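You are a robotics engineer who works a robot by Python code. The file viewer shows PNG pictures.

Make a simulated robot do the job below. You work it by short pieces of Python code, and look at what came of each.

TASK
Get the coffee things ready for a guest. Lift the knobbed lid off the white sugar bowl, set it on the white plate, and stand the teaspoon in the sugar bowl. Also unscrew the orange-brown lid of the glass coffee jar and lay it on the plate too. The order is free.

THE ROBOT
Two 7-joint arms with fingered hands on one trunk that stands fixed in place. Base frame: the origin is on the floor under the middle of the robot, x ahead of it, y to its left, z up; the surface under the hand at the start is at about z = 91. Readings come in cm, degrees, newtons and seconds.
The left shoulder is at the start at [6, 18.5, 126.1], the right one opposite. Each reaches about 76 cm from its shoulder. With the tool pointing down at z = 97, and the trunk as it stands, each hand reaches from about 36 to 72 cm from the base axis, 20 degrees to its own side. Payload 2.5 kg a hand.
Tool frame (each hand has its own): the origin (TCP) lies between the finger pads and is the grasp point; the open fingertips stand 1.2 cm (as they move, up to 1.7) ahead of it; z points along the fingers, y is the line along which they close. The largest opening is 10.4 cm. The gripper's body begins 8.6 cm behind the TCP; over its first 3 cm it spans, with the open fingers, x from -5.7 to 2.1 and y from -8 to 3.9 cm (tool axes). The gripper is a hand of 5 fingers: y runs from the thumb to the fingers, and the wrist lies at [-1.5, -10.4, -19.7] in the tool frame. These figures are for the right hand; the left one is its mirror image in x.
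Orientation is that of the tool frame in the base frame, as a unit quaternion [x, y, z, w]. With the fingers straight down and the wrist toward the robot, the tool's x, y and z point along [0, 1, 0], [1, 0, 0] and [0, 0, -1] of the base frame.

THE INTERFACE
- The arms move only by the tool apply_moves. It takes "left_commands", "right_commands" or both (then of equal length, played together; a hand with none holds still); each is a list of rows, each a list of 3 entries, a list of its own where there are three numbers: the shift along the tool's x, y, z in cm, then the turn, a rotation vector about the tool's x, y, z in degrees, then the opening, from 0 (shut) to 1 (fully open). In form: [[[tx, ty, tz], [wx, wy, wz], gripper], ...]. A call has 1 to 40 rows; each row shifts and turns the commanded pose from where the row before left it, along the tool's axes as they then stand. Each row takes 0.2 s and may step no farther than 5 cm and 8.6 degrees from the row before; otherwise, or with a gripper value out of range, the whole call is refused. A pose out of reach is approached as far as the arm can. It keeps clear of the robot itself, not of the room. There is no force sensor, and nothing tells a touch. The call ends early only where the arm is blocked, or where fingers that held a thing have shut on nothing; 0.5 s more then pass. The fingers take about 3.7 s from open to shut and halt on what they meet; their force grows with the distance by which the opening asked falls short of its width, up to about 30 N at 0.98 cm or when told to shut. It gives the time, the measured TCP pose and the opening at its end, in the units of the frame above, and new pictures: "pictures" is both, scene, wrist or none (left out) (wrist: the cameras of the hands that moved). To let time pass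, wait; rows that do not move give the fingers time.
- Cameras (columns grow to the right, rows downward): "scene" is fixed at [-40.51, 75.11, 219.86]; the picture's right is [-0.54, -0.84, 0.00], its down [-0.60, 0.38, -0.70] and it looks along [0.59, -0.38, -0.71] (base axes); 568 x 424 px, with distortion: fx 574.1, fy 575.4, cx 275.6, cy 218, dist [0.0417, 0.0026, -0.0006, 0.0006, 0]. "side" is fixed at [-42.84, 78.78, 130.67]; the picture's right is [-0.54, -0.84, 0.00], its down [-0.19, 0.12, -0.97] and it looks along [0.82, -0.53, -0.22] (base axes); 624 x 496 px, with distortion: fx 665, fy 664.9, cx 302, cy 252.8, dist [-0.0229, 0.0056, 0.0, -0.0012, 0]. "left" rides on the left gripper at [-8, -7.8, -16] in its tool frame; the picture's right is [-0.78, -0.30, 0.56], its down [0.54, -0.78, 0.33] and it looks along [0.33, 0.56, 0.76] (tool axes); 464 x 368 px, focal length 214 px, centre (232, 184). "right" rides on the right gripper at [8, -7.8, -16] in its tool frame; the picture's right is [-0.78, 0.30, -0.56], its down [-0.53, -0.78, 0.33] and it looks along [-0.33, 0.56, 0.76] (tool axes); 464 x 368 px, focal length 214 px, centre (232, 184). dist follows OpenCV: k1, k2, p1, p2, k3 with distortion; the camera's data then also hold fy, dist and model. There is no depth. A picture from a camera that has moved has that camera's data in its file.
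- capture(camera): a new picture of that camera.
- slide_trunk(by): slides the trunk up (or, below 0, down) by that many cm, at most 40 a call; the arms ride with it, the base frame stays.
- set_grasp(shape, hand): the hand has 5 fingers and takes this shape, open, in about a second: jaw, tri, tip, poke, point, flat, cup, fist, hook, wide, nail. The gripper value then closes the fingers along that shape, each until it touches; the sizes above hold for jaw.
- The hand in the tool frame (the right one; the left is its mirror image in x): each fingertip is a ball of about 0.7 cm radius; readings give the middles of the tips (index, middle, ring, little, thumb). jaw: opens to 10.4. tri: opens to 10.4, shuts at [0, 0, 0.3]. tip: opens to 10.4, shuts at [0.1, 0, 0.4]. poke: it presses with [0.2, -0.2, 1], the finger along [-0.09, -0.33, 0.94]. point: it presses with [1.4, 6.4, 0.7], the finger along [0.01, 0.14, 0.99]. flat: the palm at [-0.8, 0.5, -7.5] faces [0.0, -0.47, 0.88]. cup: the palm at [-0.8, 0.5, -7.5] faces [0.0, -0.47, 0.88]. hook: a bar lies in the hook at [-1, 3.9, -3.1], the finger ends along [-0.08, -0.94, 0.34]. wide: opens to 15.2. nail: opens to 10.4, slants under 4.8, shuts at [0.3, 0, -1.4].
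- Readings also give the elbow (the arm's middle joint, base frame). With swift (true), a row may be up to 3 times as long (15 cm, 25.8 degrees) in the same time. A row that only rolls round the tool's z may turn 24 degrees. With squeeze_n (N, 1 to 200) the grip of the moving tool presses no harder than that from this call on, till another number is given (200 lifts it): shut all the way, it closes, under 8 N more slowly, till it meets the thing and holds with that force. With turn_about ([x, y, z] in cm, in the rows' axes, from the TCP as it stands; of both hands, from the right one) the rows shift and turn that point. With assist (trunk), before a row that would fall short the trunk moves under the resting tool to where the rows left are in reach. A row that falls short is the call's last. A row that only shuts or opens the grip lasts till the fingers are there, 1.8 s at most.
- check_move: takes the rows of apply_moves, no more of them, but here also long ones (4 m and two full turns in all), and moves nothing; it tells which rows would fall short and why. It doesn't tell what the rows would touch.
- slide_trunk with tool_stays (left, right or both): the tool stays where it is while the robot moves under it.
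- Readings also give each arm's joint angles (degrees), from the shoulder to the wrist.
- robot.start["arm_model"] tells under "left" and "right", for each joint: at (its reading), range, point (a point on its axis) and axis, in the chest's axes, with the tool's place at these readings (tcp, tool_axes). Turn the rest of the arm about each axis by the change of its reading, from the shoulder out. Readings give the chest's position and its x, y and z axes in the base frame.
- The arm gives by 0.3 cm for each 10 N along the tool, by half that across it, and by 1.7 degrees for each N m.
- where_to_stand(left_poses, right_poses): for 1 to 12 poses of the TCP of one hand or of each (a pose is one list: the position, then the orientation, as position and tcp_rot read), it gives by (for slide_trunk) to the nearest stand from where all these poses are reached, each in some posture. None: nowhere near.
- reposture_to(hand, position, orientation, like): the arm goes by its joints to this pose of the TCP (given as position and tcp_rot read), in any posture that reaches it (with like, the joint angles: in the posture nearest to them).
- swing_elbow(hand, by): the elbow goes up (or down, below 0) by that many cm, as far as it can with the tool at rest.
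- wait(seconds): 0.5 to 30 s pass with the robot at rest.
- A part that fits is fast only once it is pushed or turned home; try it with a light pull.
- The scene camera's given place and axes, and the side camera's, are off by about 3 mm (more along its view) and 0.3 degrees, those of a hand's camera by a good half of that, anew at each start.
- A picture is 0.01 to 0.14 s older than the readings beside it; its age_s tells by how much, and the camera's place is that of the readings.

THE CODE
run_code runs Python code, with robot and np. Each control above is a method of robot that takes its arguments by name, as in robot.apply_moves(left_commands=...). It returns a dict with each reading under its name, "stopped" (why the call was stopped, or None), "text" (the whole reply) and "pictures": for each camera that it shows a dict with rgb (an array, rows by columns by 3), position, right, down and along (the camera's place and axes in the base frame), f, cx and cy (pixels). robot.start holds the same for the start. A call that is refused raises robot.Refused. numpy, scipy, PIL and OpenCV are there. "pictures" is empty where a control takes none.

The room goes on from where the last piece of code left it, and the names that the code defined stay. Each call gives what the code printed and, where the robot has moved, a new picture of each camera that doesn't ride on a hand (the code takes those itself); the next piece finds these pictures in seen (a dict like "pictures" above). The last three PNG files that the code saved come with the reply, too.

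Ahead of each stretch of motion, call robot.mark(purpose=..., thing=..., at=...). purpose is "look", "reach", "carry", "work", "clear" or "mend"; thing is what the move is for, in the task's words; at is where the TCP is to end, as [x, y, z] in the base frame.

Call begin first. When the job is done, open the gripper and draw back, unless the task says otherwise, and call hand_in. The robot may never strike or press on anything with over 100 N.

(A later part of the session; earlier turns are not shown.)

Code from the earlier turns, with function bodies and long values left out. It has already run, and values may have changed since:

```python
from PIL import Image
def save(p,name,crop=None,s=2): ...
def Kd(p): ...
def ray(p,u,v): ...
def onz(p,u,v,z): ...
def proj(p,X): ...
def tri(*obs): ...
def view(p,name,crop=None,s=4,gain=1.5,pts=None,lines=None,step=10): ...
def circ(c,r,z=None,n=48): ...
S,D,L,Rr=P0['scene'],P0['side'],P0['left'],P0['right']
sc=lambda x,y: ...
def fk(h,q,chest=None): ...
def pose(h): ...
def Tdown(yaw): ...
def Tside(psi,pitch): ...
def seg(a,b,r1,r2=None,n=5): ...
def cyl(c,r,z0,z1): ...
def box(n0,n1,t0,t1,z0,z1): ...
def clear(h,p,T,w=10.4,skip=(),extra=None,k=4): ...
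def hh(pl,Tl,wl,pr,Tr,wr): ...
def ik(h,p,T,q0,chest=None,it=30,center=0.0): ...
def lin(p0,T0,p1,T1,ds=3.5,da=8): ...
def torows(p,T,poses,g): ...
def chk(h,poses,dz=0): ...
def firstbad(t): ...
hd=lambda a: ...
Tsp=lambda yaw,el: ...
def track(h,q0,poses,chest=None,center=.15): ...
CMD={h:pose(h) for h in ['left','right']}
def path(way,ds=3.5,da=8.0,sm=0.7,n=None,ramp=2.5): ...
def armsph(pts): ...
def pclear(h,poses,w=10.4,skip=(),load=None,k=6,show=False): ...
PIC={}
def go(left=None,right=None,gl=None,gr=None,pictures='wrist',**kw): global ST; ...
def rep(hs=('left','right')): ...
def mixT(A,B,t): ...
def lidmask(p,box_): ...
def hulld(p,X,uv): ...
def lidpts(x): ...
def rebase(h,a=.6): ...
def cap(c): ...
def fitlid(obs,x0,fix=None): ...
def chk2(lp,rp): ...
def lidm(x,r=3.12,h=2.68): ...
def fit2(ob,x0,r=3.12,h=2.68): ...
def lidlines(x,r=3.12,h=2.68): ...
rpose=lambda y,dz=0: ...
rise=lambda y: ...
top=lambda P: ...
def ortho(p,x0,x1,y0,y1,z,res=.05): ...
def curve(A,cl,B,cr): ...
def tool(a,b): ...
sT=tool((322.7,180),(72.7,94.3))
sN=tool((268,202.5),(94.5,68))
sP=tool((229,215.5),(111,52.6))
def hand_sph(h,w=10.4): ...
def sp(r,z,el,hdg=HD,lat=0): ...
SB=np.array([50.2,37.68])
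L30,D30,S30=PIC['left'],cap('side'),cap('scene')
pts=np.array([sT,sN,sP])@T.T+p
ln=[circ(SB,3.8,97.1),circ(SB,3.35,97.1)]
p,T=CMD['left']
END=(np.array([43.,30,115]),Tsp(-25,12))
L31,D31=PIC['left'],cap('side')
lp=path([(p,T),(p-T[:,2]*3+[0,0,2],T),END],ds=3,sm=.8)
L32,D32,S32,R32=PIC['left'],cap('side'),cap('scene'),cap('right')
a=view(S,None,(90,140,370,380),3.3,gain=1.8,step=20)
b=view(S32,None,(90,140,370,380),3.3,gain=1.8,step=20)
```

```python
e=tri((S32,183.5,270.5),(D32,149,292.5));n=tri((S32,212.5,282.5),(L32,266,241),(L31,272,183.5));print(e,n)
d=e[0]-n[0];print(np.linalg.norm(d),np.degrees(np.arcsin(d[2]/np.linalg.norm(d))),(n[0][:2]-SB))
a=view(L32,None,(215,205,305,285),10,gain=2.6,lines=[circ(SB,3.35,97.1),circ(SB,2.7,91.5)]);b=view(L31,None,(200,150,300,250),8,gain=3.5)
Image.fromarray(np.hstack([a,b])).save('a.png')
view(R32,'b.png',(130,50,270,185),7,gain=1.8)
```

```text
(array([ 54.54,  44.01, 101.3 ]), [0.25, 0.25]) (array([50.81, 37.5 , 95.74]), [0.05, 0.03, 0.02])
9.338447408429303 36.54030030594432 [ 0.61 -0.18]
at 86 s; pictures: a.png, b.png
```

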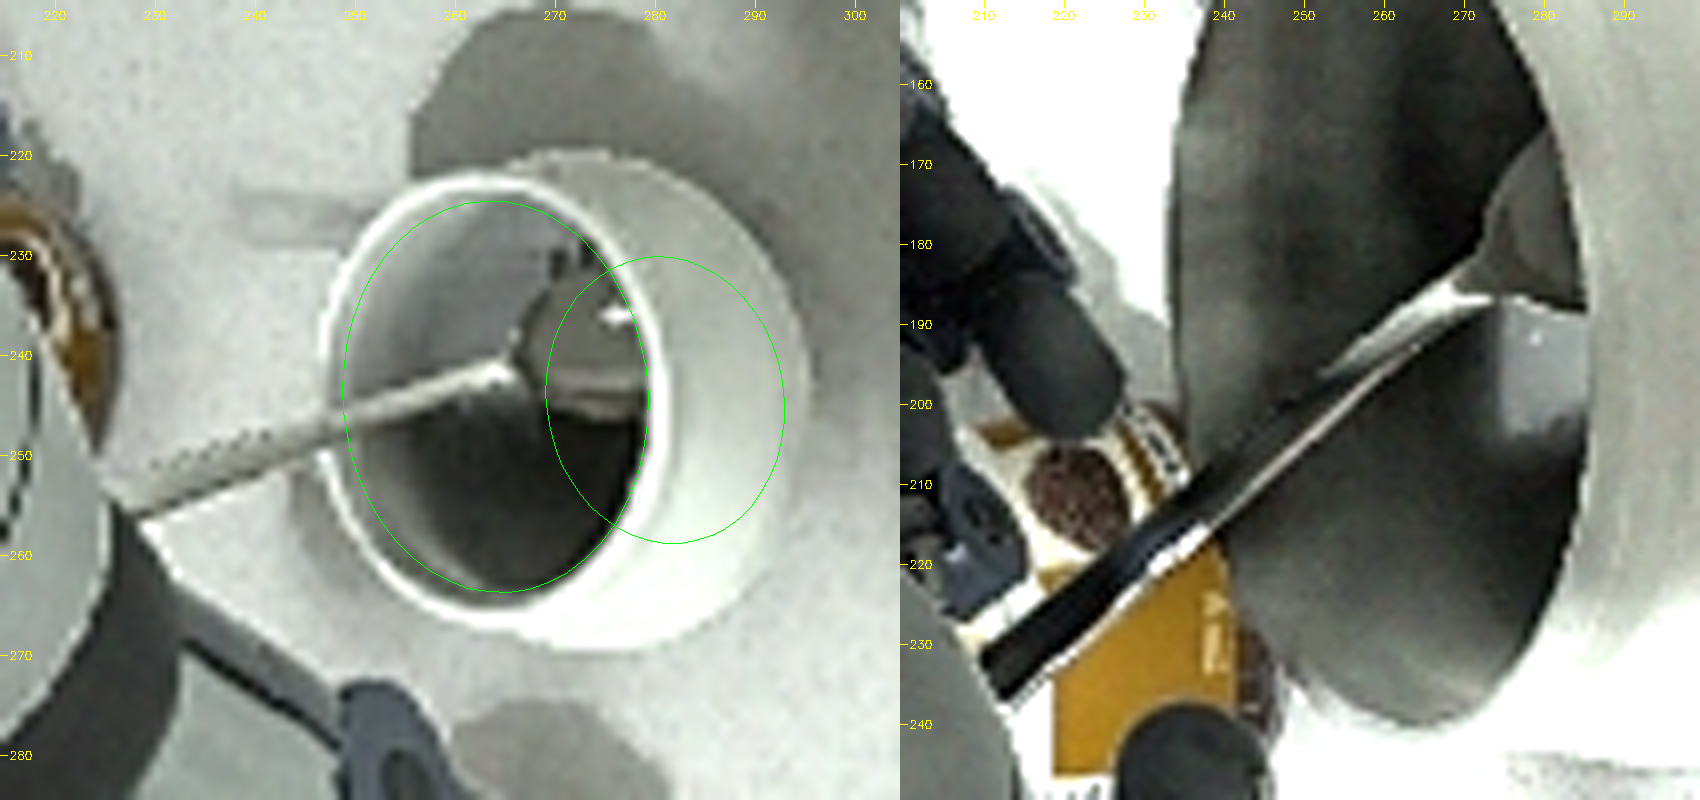

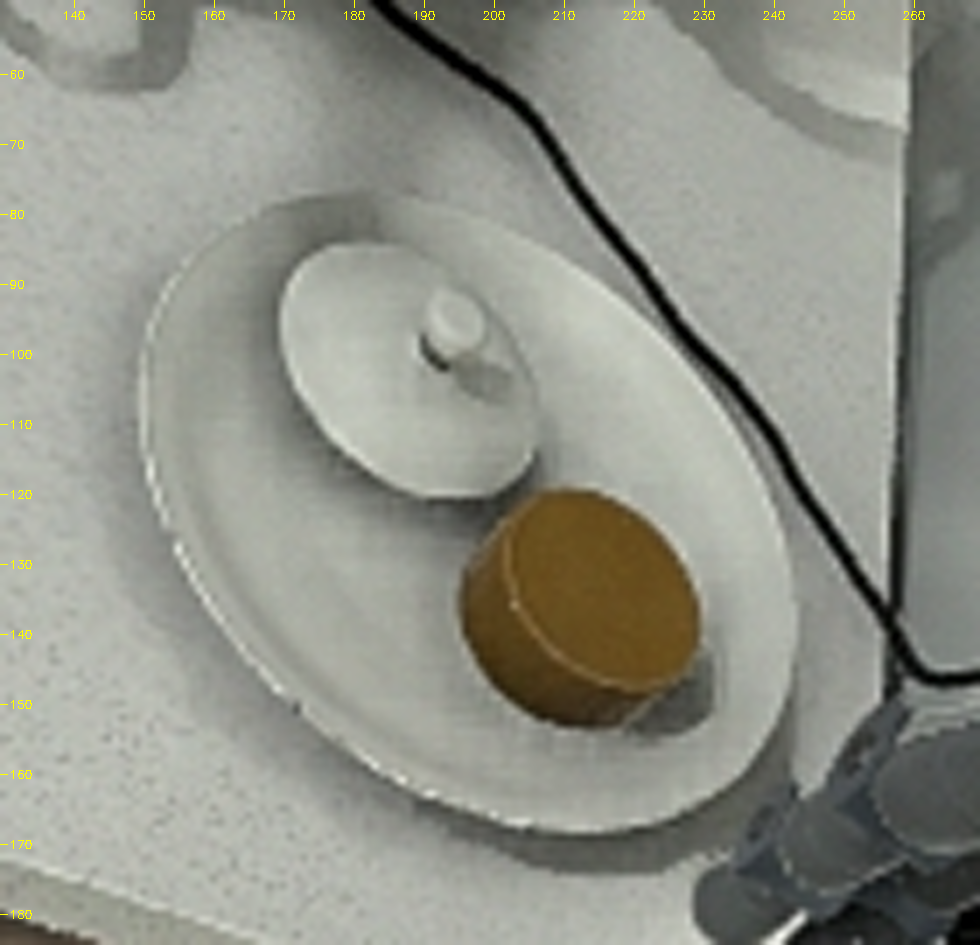

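Request:
hand_in()

```text
Handed in.
```

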